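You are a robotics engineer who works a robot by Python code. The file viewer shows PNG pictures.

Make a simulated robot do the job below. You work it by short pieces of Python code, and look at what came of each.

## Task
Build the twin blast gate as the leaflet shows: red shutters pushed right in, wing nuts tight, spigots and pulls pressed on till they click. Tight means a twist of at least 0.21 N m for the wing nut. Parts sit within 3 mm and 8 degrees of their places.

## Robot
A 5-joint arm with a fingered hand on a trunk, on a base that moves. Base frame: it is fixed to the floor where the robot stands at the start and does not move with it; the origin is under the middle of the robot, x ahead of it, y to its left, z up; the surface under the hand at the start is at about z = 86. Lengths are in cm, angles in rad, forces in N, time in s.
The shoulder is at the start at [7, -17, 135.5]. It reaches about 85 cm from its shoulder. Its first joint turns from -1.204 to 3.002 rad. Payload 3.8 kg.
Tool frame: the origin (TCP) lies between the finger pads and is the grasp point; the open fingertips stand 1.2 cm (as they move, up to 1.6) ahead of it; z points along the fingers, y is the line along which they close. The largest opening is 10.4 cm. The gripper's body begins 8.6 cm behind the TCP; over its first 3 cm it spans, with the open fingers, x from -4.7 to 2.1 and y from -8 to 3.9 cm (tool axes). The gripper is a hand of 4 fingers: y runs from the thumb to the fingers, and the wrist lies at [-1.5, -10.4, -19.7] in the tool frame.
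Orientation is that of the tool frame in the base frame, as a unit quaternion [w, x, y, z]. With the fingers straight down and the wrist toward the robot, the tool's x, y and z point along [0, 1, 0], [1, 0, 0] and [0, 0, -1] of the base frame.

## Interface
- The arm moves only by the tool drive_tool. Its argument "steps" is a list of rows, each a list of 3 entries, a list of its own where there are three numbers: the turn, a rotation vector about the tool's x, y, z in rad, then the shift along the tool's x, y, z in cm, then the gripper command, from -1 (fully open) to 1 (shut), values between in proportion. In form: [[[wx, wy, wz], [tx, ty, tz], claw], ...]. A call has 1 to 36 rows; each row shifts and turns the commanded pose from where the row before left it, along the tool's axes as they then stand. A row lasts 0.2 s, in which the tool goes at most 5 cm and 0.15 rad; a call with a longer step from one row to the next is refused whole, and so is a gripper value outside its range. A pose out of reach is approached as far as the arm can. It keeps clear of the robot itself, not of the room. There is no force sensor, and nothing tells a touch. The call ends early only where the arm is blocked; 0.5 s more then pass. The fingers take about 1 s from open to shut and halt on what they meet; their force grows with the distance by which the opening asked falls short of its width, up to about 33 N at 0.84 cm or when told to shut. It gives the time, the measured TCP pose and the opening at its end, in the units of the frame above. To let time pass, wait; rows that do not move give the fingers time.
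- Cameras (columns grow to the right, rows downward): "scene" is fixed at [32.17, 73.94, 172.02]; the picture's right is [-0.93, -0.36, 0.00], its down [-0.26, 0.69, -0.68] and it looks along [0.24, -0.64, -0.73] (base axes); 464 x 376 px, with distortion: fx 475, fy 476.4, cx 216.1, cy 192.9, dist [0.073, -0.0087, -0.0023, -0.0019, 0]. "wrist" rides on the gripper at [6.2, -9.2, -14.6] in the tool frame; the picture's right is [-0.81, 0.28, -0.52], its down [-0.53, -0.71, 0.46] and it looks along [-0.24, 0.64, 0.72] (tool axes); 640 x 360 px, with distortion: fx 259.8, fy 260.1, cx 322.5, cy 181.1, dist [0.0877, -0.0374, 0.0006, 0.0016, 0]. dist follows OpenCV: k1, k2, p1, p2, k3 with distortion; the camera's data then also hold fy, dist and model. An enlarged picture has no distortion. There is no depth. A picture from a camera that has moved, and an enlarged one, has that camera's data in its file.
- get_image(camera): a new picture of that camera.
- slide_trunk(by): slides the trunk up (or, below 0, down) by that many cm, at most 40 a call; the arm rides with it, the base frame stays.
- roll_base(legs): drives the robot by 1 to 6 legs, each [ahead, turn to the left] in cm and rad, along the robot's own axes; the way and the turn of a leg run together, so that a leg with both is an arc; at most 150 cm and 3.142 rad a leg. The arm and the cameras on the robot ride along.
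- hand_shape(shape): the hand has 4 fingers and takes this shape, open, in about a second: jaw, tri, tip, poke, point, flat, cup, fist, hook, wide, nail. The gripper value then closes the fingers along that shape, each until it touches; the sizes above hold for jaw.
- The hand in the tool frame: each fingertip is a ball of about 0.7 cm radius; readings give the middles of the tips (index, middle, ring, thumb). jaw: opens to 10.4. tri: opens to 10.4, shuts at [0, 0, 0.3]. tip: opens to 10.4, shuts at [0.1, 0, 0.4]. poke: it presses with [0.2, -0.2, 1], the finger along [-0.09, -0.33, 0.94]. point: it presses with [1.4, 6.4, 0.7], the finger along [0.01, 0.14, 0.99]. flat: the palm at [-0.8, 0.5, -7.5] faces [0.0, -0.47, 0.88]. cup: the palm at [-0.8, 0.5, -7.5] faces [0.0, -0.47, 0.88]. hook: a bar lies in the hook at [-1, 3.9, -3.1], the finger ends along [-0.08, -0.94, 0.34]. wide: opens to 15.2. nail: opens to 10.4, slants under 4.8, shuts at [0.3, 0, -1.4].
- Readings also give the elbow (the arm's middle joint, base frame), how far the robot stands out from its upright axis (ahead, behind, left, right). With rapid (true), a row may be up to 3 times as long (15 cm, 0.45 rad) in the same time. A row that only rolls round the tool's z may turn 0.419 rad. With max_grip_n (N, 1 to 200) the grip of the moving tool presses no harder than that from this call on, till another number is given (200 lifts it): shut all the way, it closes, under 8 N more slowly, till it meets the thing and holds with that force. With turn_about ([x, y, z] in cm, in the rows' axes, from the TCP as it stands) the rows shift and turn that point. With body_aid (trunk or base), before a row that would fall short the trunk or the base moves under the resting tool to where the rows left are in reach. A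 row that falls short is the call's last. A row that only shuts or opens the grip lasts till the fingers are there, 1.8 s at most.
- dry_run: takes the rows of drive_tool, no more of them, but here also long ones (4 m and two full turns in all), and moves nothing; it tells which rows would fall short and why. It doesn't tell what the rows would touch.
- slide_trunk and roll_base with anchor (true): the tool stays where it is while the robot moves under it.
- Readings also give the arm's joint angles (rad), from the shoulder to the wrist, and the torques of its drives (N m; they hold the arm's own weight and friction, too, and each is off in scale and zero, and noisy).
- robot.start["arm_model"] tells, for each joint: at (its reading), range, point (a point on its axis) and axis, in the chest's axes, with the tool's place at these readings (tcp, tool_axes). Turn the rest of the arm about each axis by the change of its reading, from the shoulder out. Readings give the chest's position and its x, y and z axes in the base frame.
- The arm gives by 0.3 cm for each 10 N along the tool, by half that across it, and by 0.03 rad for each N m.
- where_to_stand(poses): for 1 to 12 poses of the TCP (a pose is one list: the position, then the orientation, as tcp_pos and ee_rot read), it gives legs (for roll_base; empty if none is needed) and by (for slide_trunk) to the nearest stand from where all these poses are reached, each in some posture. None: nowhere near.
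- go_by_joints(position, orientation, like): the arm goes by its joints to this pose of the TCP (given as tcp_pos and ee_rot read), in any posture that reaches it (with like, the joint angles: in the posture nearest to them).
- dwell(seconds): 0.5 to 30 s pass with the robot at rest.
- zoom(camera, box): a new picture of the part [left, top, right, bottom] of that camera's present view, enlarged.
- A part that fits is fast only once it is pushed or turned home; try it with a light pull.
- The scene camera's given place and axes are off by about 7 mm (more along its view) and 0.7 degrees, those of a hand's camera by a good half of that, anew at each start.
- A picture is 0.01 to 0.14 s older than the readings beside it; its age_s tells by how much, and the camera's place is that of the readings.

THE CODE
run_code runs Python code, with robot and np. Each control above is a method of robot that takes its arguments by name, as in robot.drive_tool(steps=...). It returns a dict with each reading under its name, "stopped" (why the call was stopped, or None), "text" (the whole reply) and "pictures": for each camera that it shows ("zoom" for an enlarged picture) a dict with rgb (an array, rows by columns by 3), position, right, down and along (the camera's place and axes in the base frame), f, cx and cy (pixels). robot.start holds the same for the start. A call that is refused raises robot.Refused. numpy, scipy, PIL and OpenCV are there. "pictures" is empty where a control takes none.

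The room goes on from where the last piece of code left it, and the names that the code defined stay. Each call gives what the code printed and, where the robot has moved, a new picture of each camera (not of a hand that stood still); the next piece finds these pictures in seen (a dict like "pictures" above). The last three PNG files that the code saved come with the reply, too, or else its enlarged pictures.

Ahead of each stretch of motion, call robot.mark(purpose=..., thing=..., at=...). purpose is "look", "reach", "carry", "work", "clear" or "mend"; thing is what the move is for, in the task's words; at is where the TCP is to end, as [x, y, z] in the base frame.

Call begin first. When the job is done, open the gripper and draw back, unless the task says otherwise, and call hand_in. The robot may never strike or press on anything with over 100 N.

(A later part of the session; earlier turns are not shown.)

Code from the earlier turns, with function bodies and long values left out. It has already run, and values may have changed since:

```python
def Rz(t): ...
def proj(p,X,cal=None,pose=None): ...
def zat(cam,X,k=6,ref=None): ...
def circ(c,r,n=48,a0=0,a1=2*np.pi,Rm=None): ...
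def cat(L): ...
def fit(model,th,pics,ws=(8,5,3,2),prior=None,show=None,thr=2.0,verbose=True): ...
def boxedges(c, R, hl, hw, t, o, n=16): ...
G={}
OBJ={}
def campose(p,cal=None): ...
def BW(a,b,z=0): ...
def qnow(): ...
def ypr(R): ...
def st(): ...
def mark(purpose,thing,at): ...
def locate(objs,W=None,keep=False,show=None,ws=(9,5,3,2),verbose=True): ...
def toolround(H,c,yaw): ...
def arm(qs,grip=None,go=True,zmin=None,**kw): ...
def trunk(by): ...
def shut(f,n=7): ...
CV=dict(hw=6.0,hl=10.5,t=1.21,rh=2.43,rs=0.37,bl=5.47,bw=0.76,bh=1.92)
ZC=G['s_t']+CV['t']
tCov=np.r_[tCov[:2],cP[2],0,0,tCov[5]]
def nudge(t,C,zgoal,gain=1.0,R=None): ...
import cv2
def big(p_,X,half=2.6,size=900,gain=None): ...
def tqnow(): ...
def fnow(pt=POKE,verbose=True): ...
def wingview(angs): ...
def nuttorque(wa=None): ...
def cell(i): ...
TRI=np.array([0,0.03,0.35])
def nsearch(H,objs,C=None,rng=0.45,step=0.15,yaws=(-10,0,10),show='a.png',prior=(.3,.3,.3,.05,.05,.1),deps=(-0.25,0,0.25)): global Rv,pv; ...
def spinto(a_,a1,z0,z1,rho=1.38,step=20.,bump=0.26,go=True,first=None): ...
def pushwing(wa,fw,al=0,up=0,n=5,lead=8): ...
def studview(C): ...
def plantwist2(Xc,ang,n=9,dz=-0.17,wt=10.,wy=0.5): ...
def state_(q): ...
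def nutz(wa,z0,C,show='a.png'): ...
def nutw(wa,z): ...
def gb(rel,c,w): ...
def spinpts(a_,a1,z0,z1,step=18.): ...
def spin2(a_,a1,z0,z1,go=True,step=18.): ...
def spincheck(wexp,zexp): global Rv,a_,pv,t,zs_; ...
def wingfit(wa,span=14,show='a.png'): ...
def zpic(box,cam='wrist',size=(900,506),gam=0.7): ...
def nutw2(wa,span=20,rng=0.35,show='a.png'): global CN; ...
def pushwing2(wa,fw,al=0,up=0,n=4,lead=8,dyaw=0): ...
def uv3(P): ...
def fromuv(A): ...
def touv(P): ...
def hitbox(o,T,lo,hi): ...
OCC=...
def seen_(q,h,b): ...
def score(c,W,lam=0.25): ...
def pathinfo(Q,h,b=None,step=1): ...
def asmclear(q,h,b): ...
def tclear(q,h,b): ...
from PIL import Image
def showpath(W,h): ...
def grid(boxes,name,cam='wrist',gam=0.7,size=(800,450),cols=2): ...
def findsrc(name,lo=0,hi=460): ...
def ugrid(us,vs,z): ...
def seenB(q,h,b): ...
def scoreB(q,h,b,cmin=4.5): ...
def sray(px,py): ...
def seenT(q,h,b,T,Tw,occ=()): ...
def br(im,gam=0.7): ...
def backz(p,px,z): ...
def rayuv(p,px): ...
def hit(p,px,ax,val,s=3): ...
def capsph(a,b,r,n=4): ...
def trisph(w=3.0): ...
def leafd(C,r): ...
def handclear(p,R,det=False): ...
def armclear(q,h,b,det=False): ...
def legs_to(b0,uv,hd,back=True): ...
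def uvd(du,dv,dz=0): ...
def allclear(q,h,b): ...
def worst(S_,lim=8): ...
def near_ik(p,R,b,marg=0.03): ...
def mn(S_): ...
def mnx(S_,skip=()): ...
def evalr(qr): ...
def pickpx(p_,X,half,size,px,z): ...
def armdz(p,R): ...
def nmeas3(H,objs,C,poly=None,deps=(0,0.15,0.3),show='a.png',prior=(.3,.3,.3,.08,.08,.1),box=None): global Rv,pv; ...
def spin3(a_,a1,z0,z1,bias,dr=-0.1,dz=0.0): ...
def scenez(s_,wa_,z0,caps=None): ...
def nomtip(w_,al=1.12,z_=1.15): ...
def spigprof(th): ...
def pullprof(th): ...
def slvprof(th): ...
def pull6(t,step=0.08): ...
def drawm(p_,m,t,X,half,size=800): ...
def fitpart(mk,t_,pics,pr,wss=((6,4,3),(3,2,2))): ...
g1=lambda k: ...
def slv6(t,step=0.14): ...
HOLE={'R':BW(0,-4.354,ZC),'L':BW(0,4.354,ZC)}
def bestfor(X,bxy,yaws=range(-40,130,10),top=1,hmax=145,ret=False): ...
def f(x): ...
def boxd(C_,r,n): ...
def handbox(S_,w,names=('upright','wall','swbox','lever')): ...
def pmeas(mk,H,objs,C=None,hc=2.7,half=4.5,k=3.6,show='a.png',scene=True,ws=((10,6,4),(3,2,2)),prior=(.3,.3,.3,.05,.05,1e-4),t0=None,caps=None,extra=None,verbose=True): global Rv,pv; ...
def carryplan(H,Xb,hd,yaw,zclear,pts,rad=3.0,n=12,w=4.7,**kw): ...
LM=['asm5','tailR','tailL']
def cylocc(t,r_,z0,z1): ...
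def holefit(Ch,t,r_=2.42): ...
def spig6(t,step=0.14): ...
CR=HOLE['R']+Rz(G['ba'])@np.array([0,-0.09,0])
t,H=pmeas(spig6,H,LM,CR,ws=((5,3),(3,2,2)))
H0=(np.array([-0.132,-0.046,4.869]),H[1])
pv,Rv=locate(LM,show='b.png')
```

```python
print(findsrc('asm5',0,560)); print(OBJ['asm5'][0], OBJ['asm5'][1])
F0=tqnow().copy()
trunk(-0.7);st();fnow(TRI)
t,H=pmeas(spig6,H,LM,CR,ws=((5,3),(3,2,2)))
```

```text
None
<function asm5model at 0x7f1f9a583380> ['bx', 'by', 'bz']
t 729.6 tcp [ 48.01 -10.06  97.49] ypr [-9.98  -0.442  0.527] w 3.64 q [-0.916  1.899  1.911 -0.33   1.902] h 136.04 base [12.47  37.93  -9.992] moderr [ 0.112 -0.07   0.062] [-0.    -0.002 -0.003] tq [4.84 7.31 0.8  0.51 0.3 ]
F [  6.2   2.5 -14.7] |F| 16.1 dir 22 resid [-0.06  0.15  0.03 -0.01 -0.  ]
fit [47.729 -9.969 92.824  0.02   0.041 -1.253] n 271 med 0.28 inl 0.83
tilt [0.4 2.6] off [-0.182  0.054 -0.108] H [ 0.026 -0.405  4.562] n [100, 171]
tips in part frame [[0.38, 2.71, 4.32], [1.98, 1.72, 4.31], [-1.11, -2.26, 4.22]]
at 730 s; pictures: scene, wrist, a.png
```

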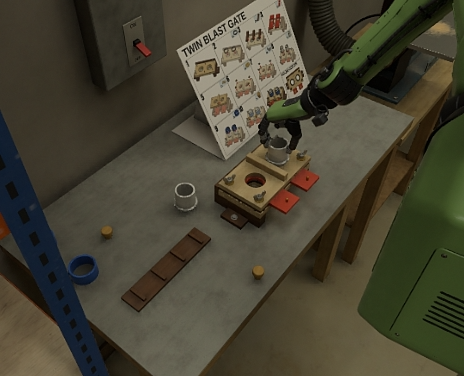

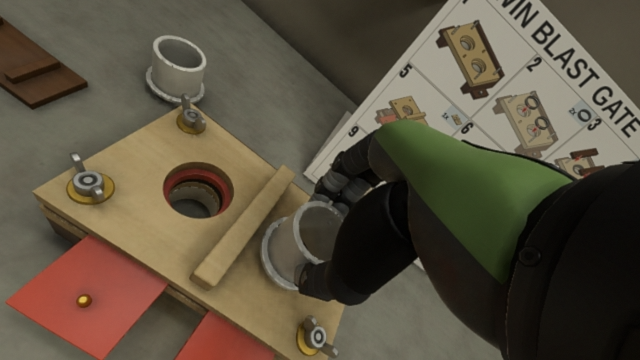

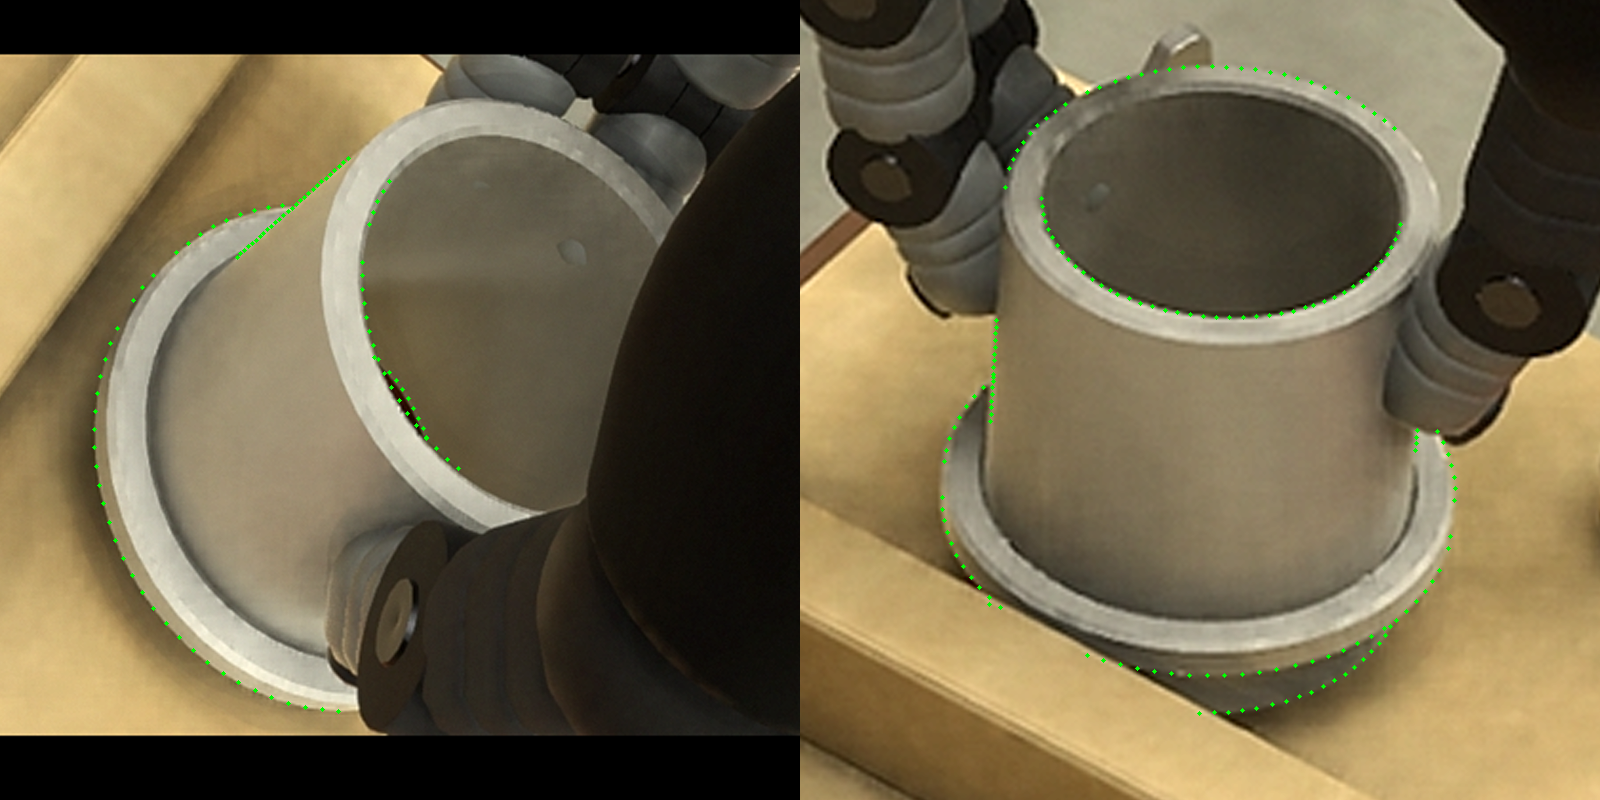

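```python
trunk(0.4);st();fnow(TRI)
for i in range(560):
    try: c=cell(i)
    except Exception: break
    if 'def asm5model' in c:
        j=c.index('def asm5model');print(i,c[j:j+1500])
t,H=pmeas(spig6,H,LM,CR,ws=((5,3),(3,2,2)))
```

```text
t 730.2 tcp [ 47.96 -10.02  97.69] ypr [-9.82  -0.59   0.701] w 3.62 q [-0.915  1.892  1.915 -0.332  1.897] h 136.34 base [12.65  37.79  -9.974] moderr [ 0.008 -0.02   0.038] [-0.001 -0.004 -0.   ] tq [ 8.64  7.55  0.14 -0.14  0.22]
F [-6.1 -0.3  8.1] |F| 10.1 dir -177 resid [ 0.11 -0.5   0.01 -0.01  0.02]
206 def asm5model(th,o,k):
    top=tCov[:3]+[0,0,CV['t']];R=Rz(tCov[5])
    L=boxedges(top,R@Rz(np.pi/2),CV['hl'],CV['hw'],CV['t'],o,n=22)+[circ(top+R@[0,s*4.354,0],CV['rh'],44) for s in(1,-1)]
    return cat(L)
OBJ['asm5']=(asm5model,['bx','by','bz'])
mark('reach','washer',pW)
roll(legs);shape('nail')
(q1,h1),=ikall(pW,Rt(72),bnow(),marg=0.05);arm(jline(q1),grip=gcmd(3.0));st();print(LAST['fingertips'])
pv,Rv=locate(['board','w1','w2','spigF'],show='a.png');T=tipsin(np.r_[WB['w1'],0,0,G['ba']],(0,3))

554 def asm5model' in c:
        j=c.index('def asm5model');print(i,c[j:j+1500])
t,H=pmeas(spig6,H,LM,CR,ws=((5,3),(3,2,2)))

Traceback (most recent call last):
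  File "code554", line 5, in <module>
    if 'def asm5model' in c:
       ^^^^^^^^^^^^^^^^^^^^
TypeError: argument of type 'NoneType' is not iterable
at 730 s; pictures: scene, wrist
```

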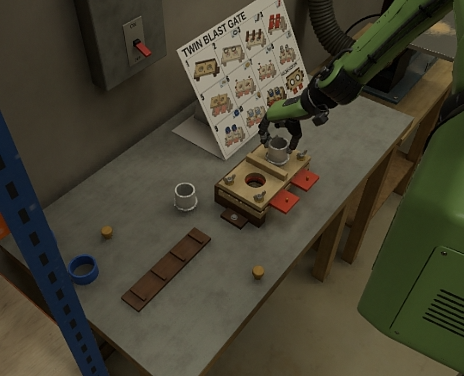

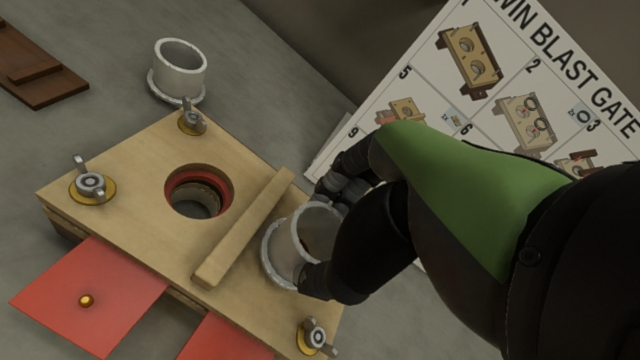

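```python
OPENH=[1]
def asm8model(th,o,k):
    top=tCov[:3]+[0,0,CV['t']];R=Rz(tCov[5])
    L=boxedges(top,R@Rz(np.pi/2),CV['hl'],CV['hw'],CV['t'],o,n=30)+[circ(top+R@[0,s*4.354,0],CV['rh'],60) for s in OPENH]
    P,T=cat(L);k_=np.ones(len(P),bool)
    for ex in OCC: k_&=ex(P,o)
    if k_.sum()<5: k_[:5]=True
    return P[k_],T[k_]
OCC=[cylocc(np.r_[CR-[0,0,0.5],0,0,0],3.1,0,6.2)]
OBJ['asm8']=(asm8model,['bx','by','bz'])
print(Rz(G['ba']).T@(tCov[:3]+Rz(tCov[5])@[0,4.354,0]-BW(0,0,0)),CV, Rz(G['ba']).T@(HOLE['L']-BW(0,0,0)),Rz(G['ba']).T@(HOLE['R']-BW(0,0,0)))
LM=['asm8','tailR','tailL','spigB']
pv,Rv=locate(LM,show='b.png')
t,H=pmeas(spig6,H,LM,CR,ws=((5,3),(3,2,2)))
```

```text
[-0.067  4.327  0.864] {'hw': np.float64(5.997571001190834), 'hl': np.float64(10.494068151788866), 't': 1.22, 'rh': np.float64(2.423001584470688), 'rs': np.float64(0.34955357983500746), 'bl': 5.47, 'bw': 0.76, 'bh': 1.92} [0.    4.354 2.084] [-0.    -4.354  2.084]
vis [ 47.912 -10.035  97.679] [-9.791 -0.529  0.93 ] adj [ 1.895 -3.809 -1.802 -0.025  0.022 -0.029] n [('asm8', 255), ('tailR', 18), ('tailL', 42), ('spigB', 117)] med 0.35 inl 0.85
fit [ 47.733 -10.006  92.83    0.004   0.031  -1.251] n 241 med 0.28 inl 0.85
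tilt [-0.3  1.8] off [-0.166  0.019 -0.103] H [-0.082 -0.225  4.848] n [76, 165]
tips in part frame [[0.29, 2.58, 4.6], [1.89, 1.59, 4.55], [-1.23, -2.34, 4.48]]
at 730 s; pictures: b.png, a.png
```

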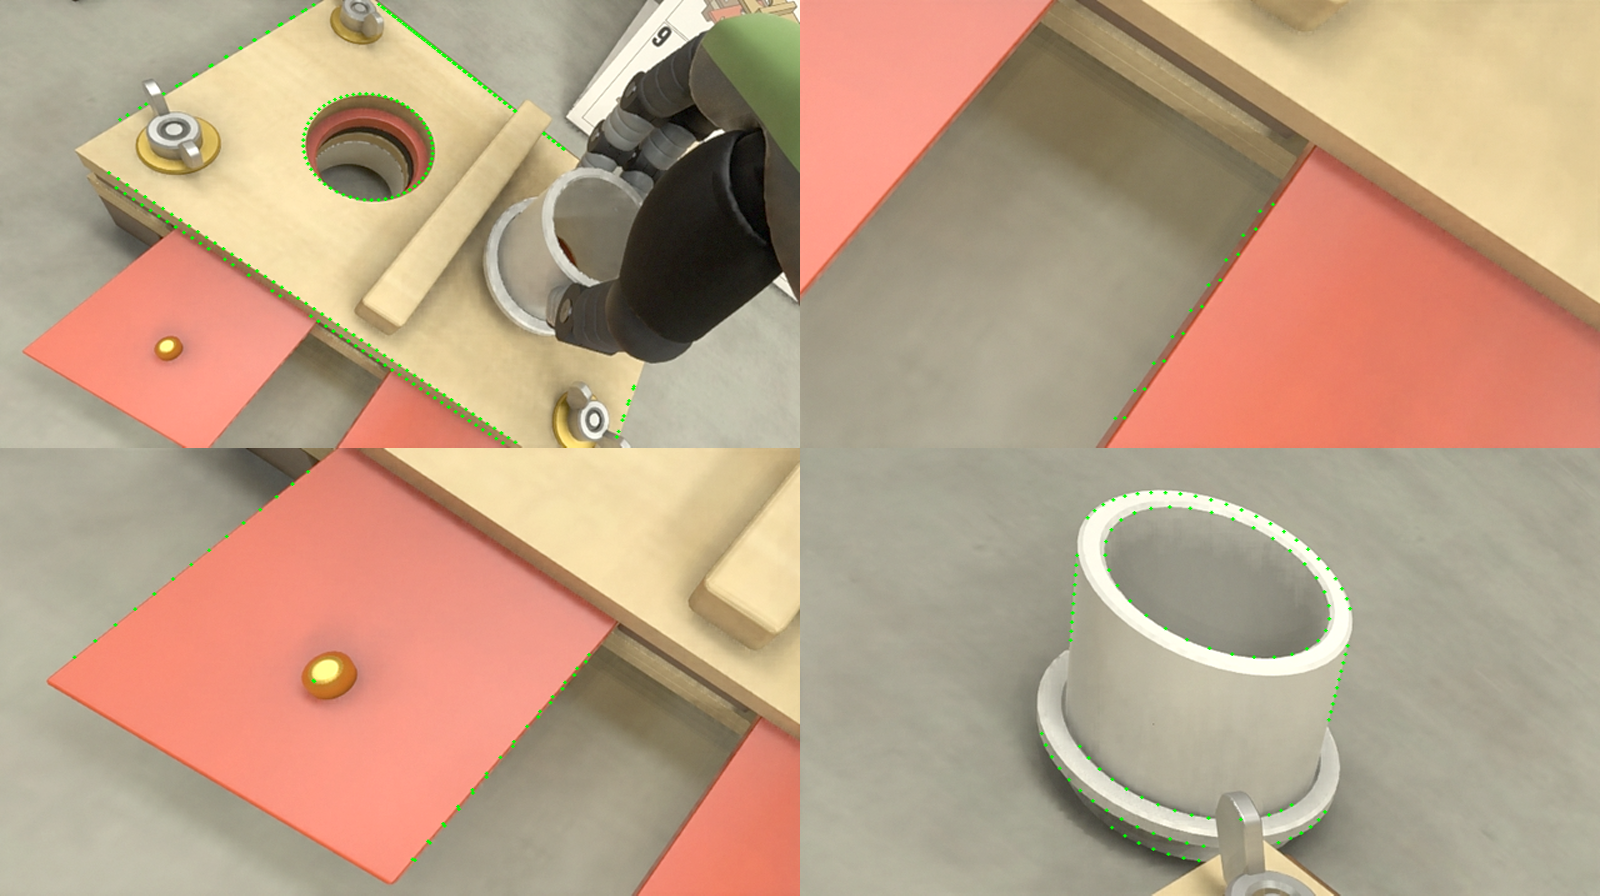

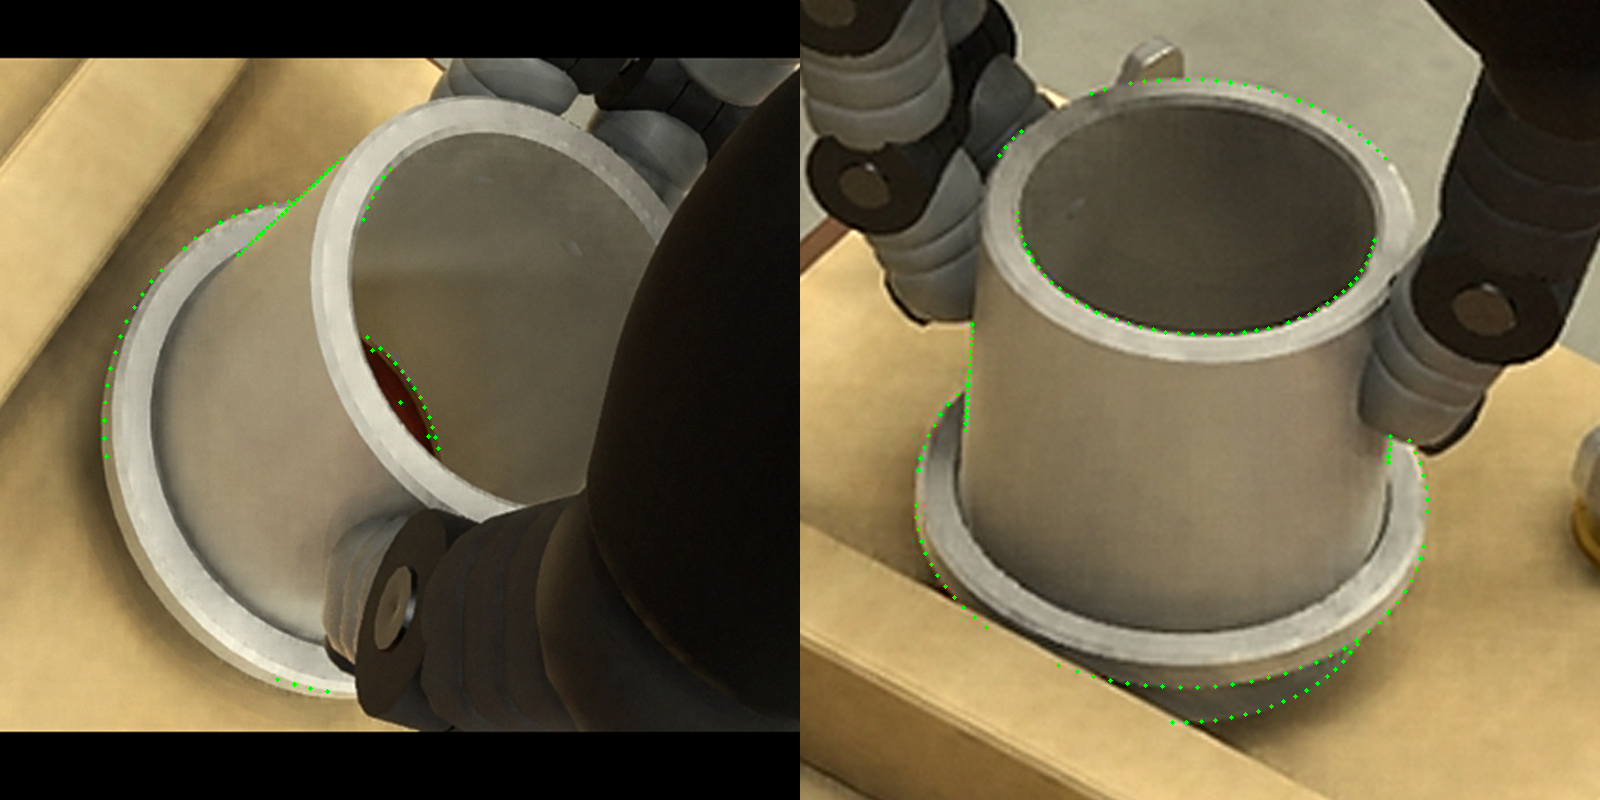

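```python
HC={s:tCov[:3]+[0,0,CV['t']]+Rz(tCov[5])@[0,k_*4.354,0] for s,k_ in (('R',-1),('L',1))}
CR=HC['R']+Rz(G['ba'])@np.array([0.03,0,0])
p,R_=toolround(H,CR+[0,0,-0.05],ypr(Rv)[0]);q,dza,dz=armdz(p,R_);print(ypr(R_),q-qnow(),dza,dz)
arm(q,nmin=3)
st();fnow(TRI)
t,H=pmeas(spig6,H,LM,HC['R'],ws=((5,3),(3,2,2)))
```

```text
[-9.807 -2.325  0.983] [ 0.031 -0.052  0.016 -0.015 -0.051] 0.2858395418524964 -0.22990414694078254
t 730.9 tcp [47.68 -9.81 97.94] ypr [-9.671 -1.87   0.971] w 3.62 q [-0.89   1.843  1.927 -0.34   1.852] h 136.59 base [12.59  37.92  -9.974] moderr [-0.055 -0.001 -0.087] [-0.001 -0.002  0.003] tq [ 8.08  8.42 -0.03 -0.14  0.2 ]
F [-3.6 -0.4  5. ] |F| 6.1 dir -173 resid [ 0.09 -0.07 -0.08  0.03 -0.02]
fit [47.763 -9.844 93.166  0.012 -0.008 -1.249] n 287 med 0.22 inl 0.91
tilt [ 0.8 -0.2] off [-0.114  0.12   0.234] H [ 0.026 -0.268  4.81 ] n [108, 179]
tips in part frame [[0.39, 2.65, 4.51], [1.99, 1.66, 4.49], [-1.13, -2.28, 4.48]]
at 731 s; pictures: scene, wrist, a.png
```

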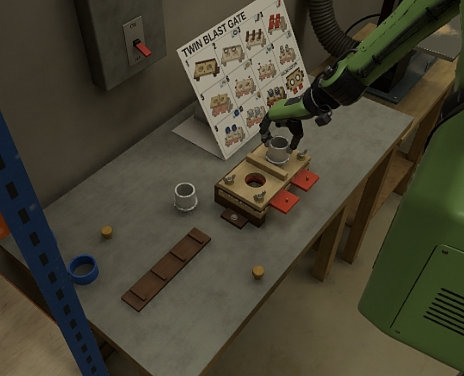

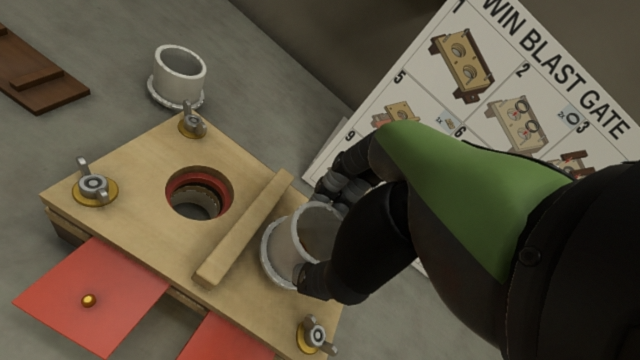

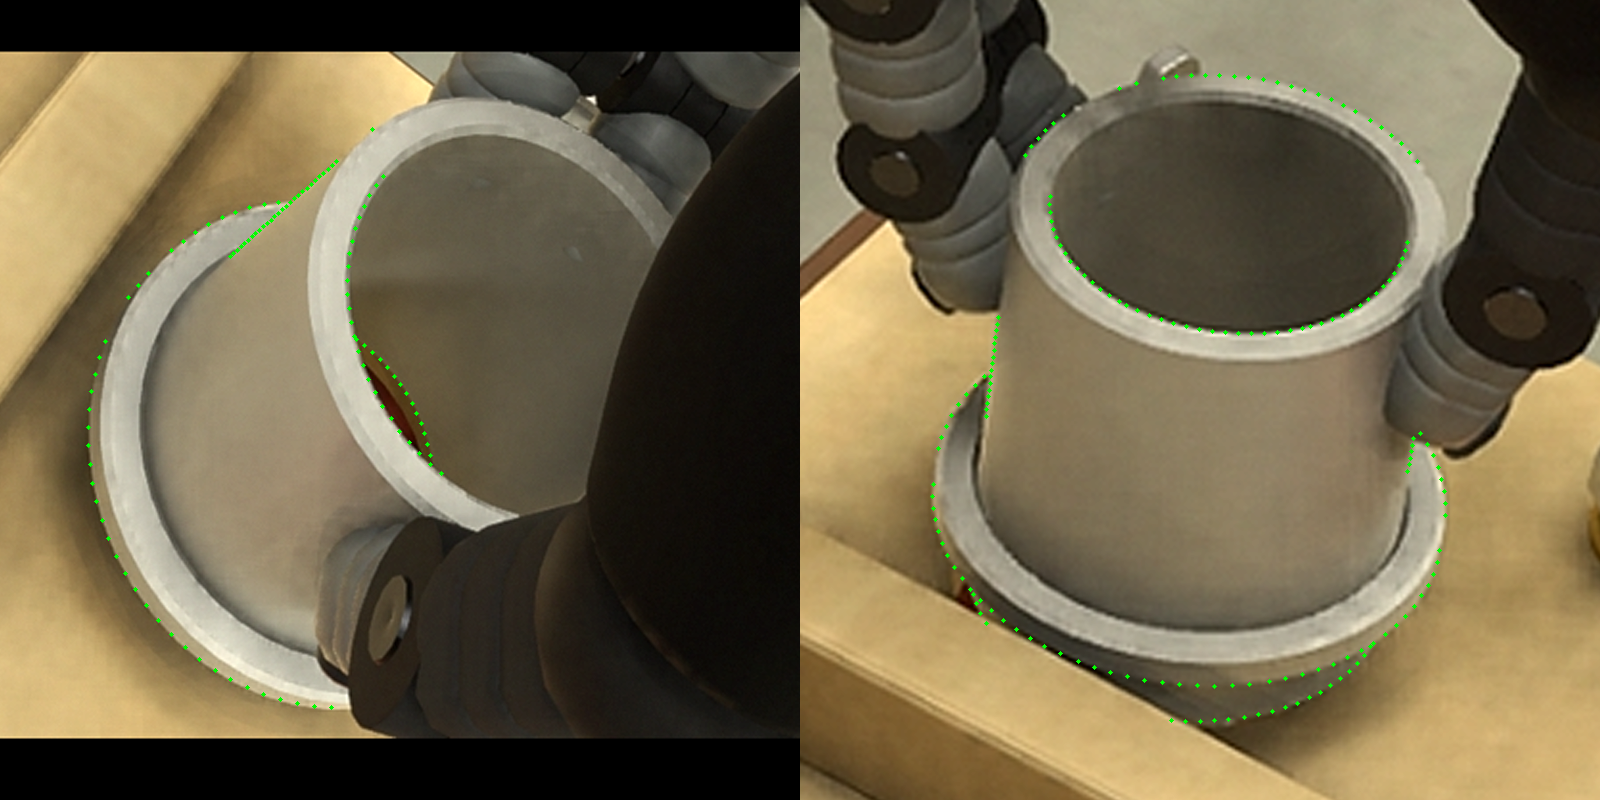

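```python
q,dza,dz=armdz(pv+(CR-t[:3]),Rv);print(q-qnow(),dza)
arm(q,nmin=3)
st();fnow(TRI)
t,H=pmeas(spig6,H,LM,HC['R'],ws=((5,3),(3,2,2)))
```

```text
[ 0.     0.003 -0.006  0.006  0.003] 0.04770595590716198
t 731.6 tcp [ 47.93 -10.01  97.95] ypr [-9.671 -1.87   0.971] w 3.62 q [-0.89   1.845  1.92  -0.333  1.852] h 136.55 base [12.76  37.84  -9.979] moderr [-0.047  0.077 -0.062] [ 0.    -0.002  0.002] tq [ 7.33  8.98 -0.25 -0.07  0.28]
F [ 5.7  0.3 -6.3] |F| 8.5 dir 3 resid [-0.12  0.43  0.01  0.   -0.01]
fit [ 47.854 -10.051  93.182   0.015  -0.008  -1.25 ] n 298 med 0.21 inl 0.93
tilt [ 0.9 -0.2] off [ 0.035 -0.048  0.25 ] H [ 0.03  -0.293  4.76 ] n [111, 187]
tips in part frame [[0.42, 2.67, 4.46], [2.01, 1.68, 4.44], [-1.11, -2.26, 4.44]]
at 732 s; pictures: scene, wrist, a.png
```

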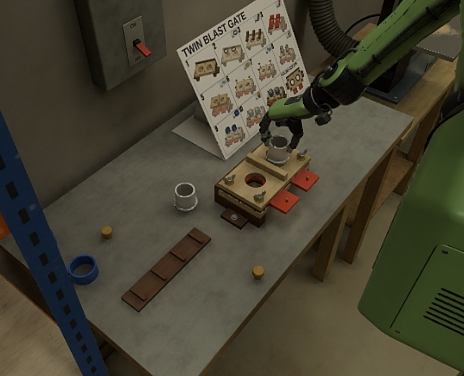

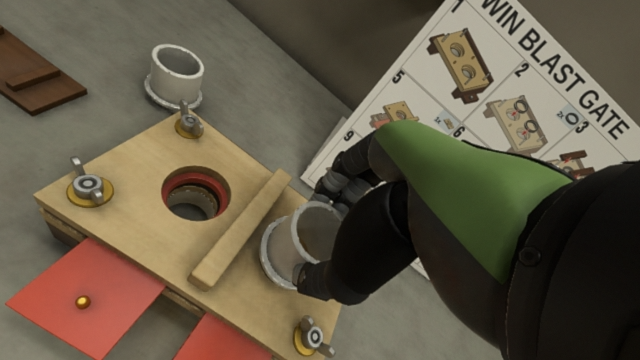

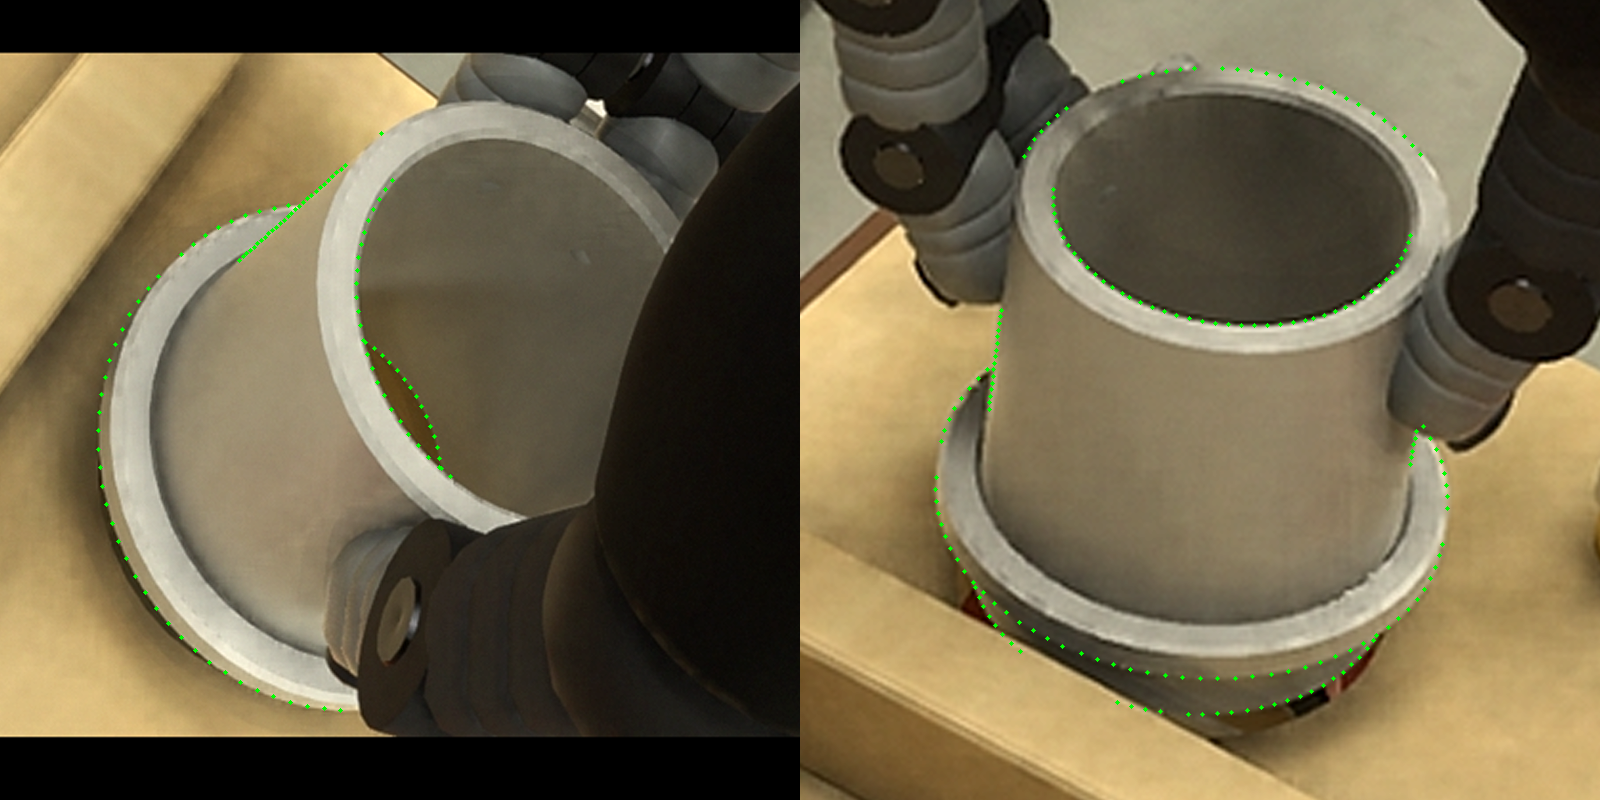

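```python
trunk(-0.7);st();fnow(TRI)
t,H=pmeas(spig6,H,LM,HC['R'],ws=((5,3),(3,2,2)))
```

```text
t 732.4 tcp [ 47.88 -10.19  97.31] ypr [-9.67  -1.957  0.897] w 3.59 q [-0.887  1.841  1.922 -0.335  1.848] h 135.85 base [12.64  37.9   -9.979] moderr [ 0.004 -0.184 -0.046] [-0.001 -0.     0.002] tq [ 8.01  8.1   0.17 -0.04  0.31]
F [ 1.4  0.5 -0.4] |F| 1.5 dir 20 resid [ 0.11 -0.57  0.04 -0.02  0.03]
fit [ 47.769 -10.031  92.481   0.008  -0.013  -1.252] n 207 med 0.38 inl 0.71
tilt [ 0.7 -0.6] off [-0.051 -0.055 -0.451] H [ 0.001 -0.267  4.8  ] n [110, 97]
tips in part frame [[0.4, 2.65, 4.51], [1.99, 1.67, 4.47], [-1.13, -2.27, 4.48]]
at 732 s; pictures: scene, wrist, a.png
```

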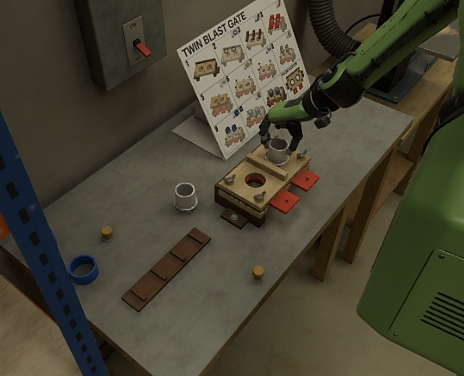

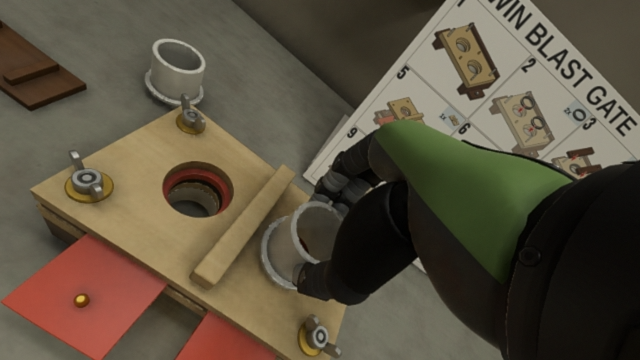

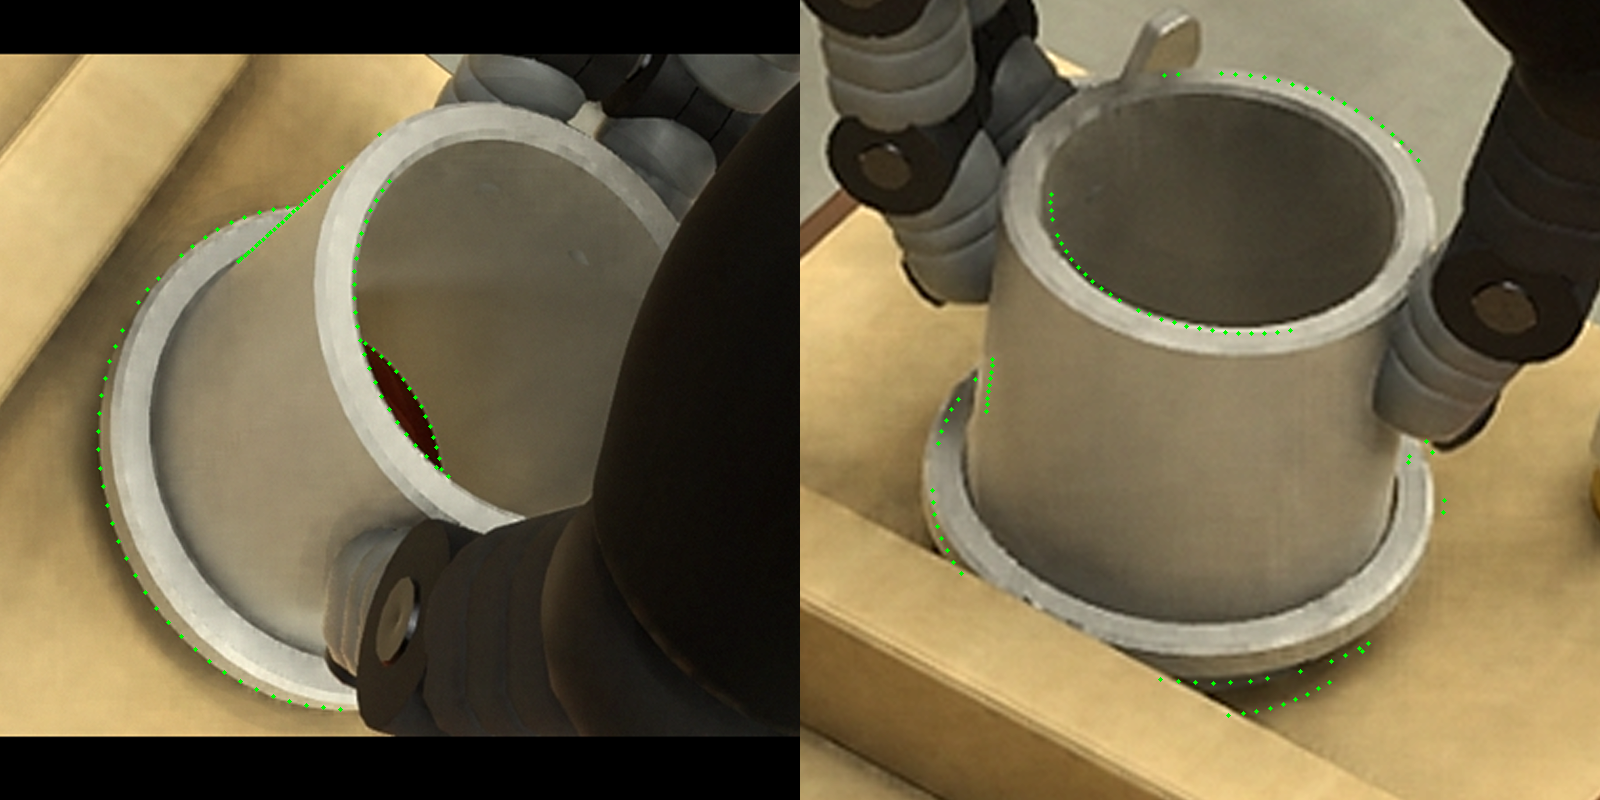

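```python
mark('work','spigot',pv-[0,0,0.6])
shut(30,2)
trunk(-0.75);st();fnow(TRI)
t,H=pmeas(spig6,H,LM,HC['R'],ws=((8,5,3),(3,2,2)))
```

```text
t 734.1 tcp [ 48.05 -10.09  96.58] ypr [-9.67  -2.045  0.824] w 3.03 q [-0.887  1.847  1.92  -0.333  1.855] h 134.85 base [12.5   37.92  -9.992] moderr [ 0.186 -0.066  0.126] [-0.003 -0.002  0.003] tq [ 6.36  7.44  0.21 -0.13  0.19]
F [-4.8 -0.4  1.5] |F| 5.0 dir -175 resid [ 0.01 -0.33  0.09 -0.04  0.03]
fit [ 47.979 -10.211  91.625  -0.004  -0.001  -1.252] n 224 med 0.5 inl 0.68
tilt [-0.2 -0.1] off [ 0.205 -0.162 -1.307] H [-0.154 -0.136  5.074] n [106, 118]
tips in part frame [[0.23, 2.53, 4.81], [1.82, 1.4, 4.75], [-1.28, -2.41, 4.71]]
at 734 s; pictures: scene, wrist, a.png
```

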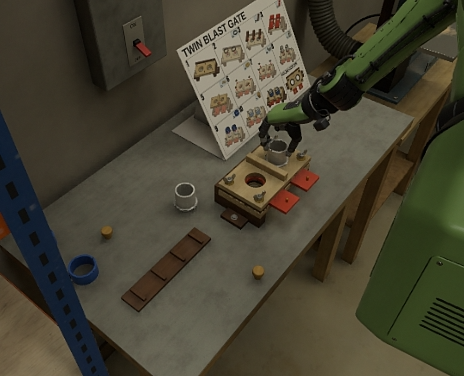

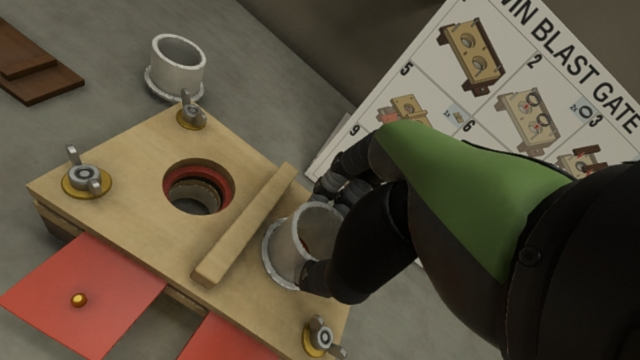

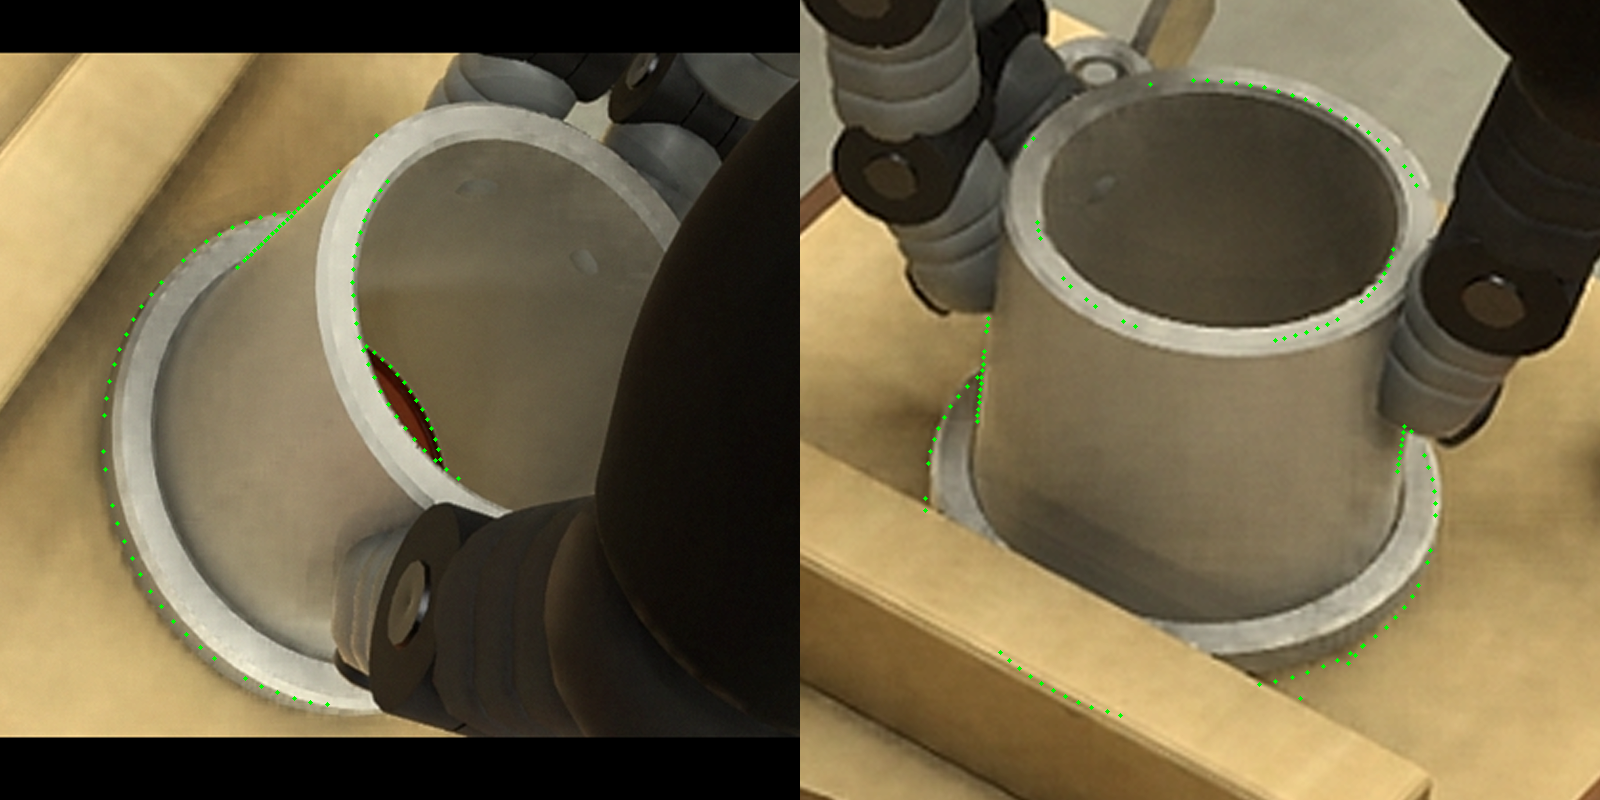

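```python
print(findsrc('masked',0,560)[1])
def asmocc(P,o):
    A=Rz(G['ba']);Pl=(P-BW(0,0,0))@A;ol=A.T@(o-BW(0,0,0));V=ol-Pl;V/=np.linalg.norm(V,axis=1)[:,None];X=Pl[:,None]+V[:,None]*np.linspace(0.0,8,80)[None,:,None]
    bar=((np.abs(X[...,0]+0.07)<5.6)&(np.abs(X[...,1]+0.03)<0.86)&(X[...,2]<ZC+2.02)).any(1)
    cov=(np.abs(Pl[:,0])<6)&(Pl[:,2]<ZC+0.08)
    return ~bar&~cov
for z0 in (-1.0,-0.8):
    t,H=pmeas(spig6,H,LM,HC['R'],t0=np.r_[HC['R']+[0,0,z0],0,0,t[5]],ws=((8,5,3),(3,2,2)),extra=asmocc)
```

```text
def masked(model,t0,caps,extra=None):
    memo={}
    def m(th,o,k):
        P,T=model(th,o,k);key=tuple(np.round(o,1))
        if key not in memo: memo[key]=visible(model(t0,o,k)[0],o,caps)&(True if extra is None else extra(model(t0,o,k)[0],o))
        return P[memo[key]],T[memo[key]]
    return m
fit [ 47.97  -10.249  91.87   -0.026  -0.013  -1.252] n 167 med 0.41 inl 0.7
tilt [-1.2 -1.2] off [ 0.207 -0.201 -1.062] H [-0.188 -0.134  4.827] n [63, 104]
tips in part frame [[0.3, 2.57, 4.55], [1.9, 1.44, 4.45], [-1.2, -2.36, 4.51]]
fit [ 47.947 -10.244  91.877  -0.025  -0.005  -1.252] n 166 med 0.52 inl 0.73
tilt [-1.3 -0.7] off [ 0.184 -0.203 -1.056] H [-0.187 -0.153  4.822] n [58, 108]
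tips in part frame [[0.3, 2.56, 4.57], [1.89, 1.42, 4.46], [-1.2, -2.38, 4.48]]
at 734 s; pictures: a.png
```

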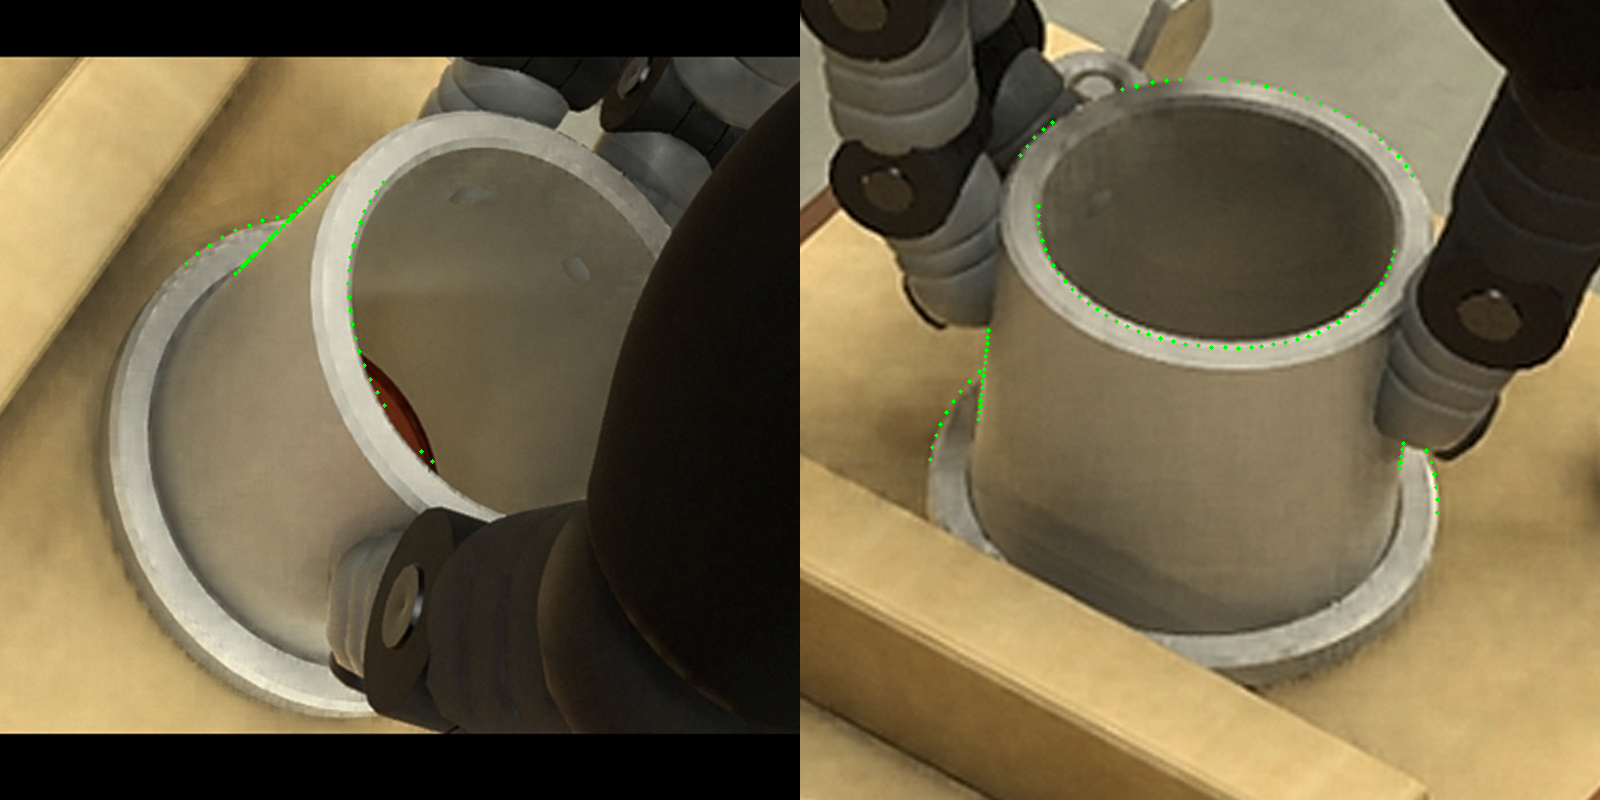

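```python
print(findsrc('fit',0,560)[1]);print(findsrc('drawm',0,560)[1])
S1=zat('scene',BW(0,0,ZC),4.5)
def m_asm(th,o,k):
    P,T=asm8model(None,o,0);c=BW(0,0,0);R=Rz(th[2]);return (P-c)@R.T+c+[th[0],th[1],0],T@R.T
th=fit(m_asm,[0,0,0],[S1],ws=(6,4,2),prior=[.5,.5,.05]);print(Rz(G['ba']).T@np.r_[th[:2],0],np.degrees(th[2]))
im,M=big(S1,BW(0,0,ZC),13,1200);P,_=m_asm([0,0,0],campose(S1)[0],0)
for u_,v_ in proj(S1,P)@M[:,:2].T+M[:,2]: cv2.circle(im,(int(u_),int(v_)),2,(0,255,0),-1)
Image.fromarray(im).save('a.png')
pv,Rv=locate(LM,show='b.png')
```

```text
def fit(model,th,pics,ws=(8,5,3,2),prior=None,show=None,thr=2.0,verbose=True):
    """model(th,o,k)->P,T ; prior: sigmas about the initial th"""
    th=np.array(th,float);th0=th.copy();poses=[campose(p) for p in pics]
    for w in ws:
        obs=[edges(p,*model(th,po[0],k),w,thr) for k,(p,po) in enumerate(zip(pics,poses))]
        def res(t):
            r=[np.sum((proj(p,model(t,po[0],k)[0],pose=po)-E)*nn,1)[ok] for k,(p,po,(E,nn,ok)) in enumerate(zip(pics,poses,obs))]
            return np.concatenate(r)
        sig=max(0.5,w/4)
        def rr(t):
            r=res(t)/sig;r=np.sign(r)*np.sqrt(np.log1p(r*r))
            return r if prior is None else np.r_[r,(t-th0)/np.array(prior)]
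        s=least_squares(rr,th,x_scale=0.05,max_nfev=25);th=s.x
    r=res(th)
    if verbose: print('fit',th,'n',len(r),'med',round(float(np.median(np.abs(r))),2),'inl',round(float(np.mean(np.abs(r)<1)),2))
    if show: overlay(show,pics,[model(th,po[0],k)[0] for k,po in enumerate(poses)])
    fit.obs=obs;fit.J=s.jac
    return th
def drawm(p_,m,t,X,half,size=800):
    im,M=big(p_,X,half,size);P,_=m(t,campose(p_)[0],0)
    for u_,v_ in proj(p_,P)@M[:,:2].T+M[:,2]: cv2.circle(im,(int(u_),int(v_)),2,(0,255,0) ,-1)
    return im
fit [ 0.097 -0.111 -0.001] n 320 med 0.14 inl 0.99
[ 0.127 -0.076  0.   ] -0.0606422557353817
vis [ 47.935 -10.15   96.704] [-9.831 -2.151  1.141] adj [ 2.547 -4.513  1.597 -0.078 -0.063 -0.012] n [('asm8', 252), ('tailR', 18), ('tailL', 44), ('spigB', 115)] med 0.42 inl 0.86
at 734 s; pictures: a.png, b.png
```

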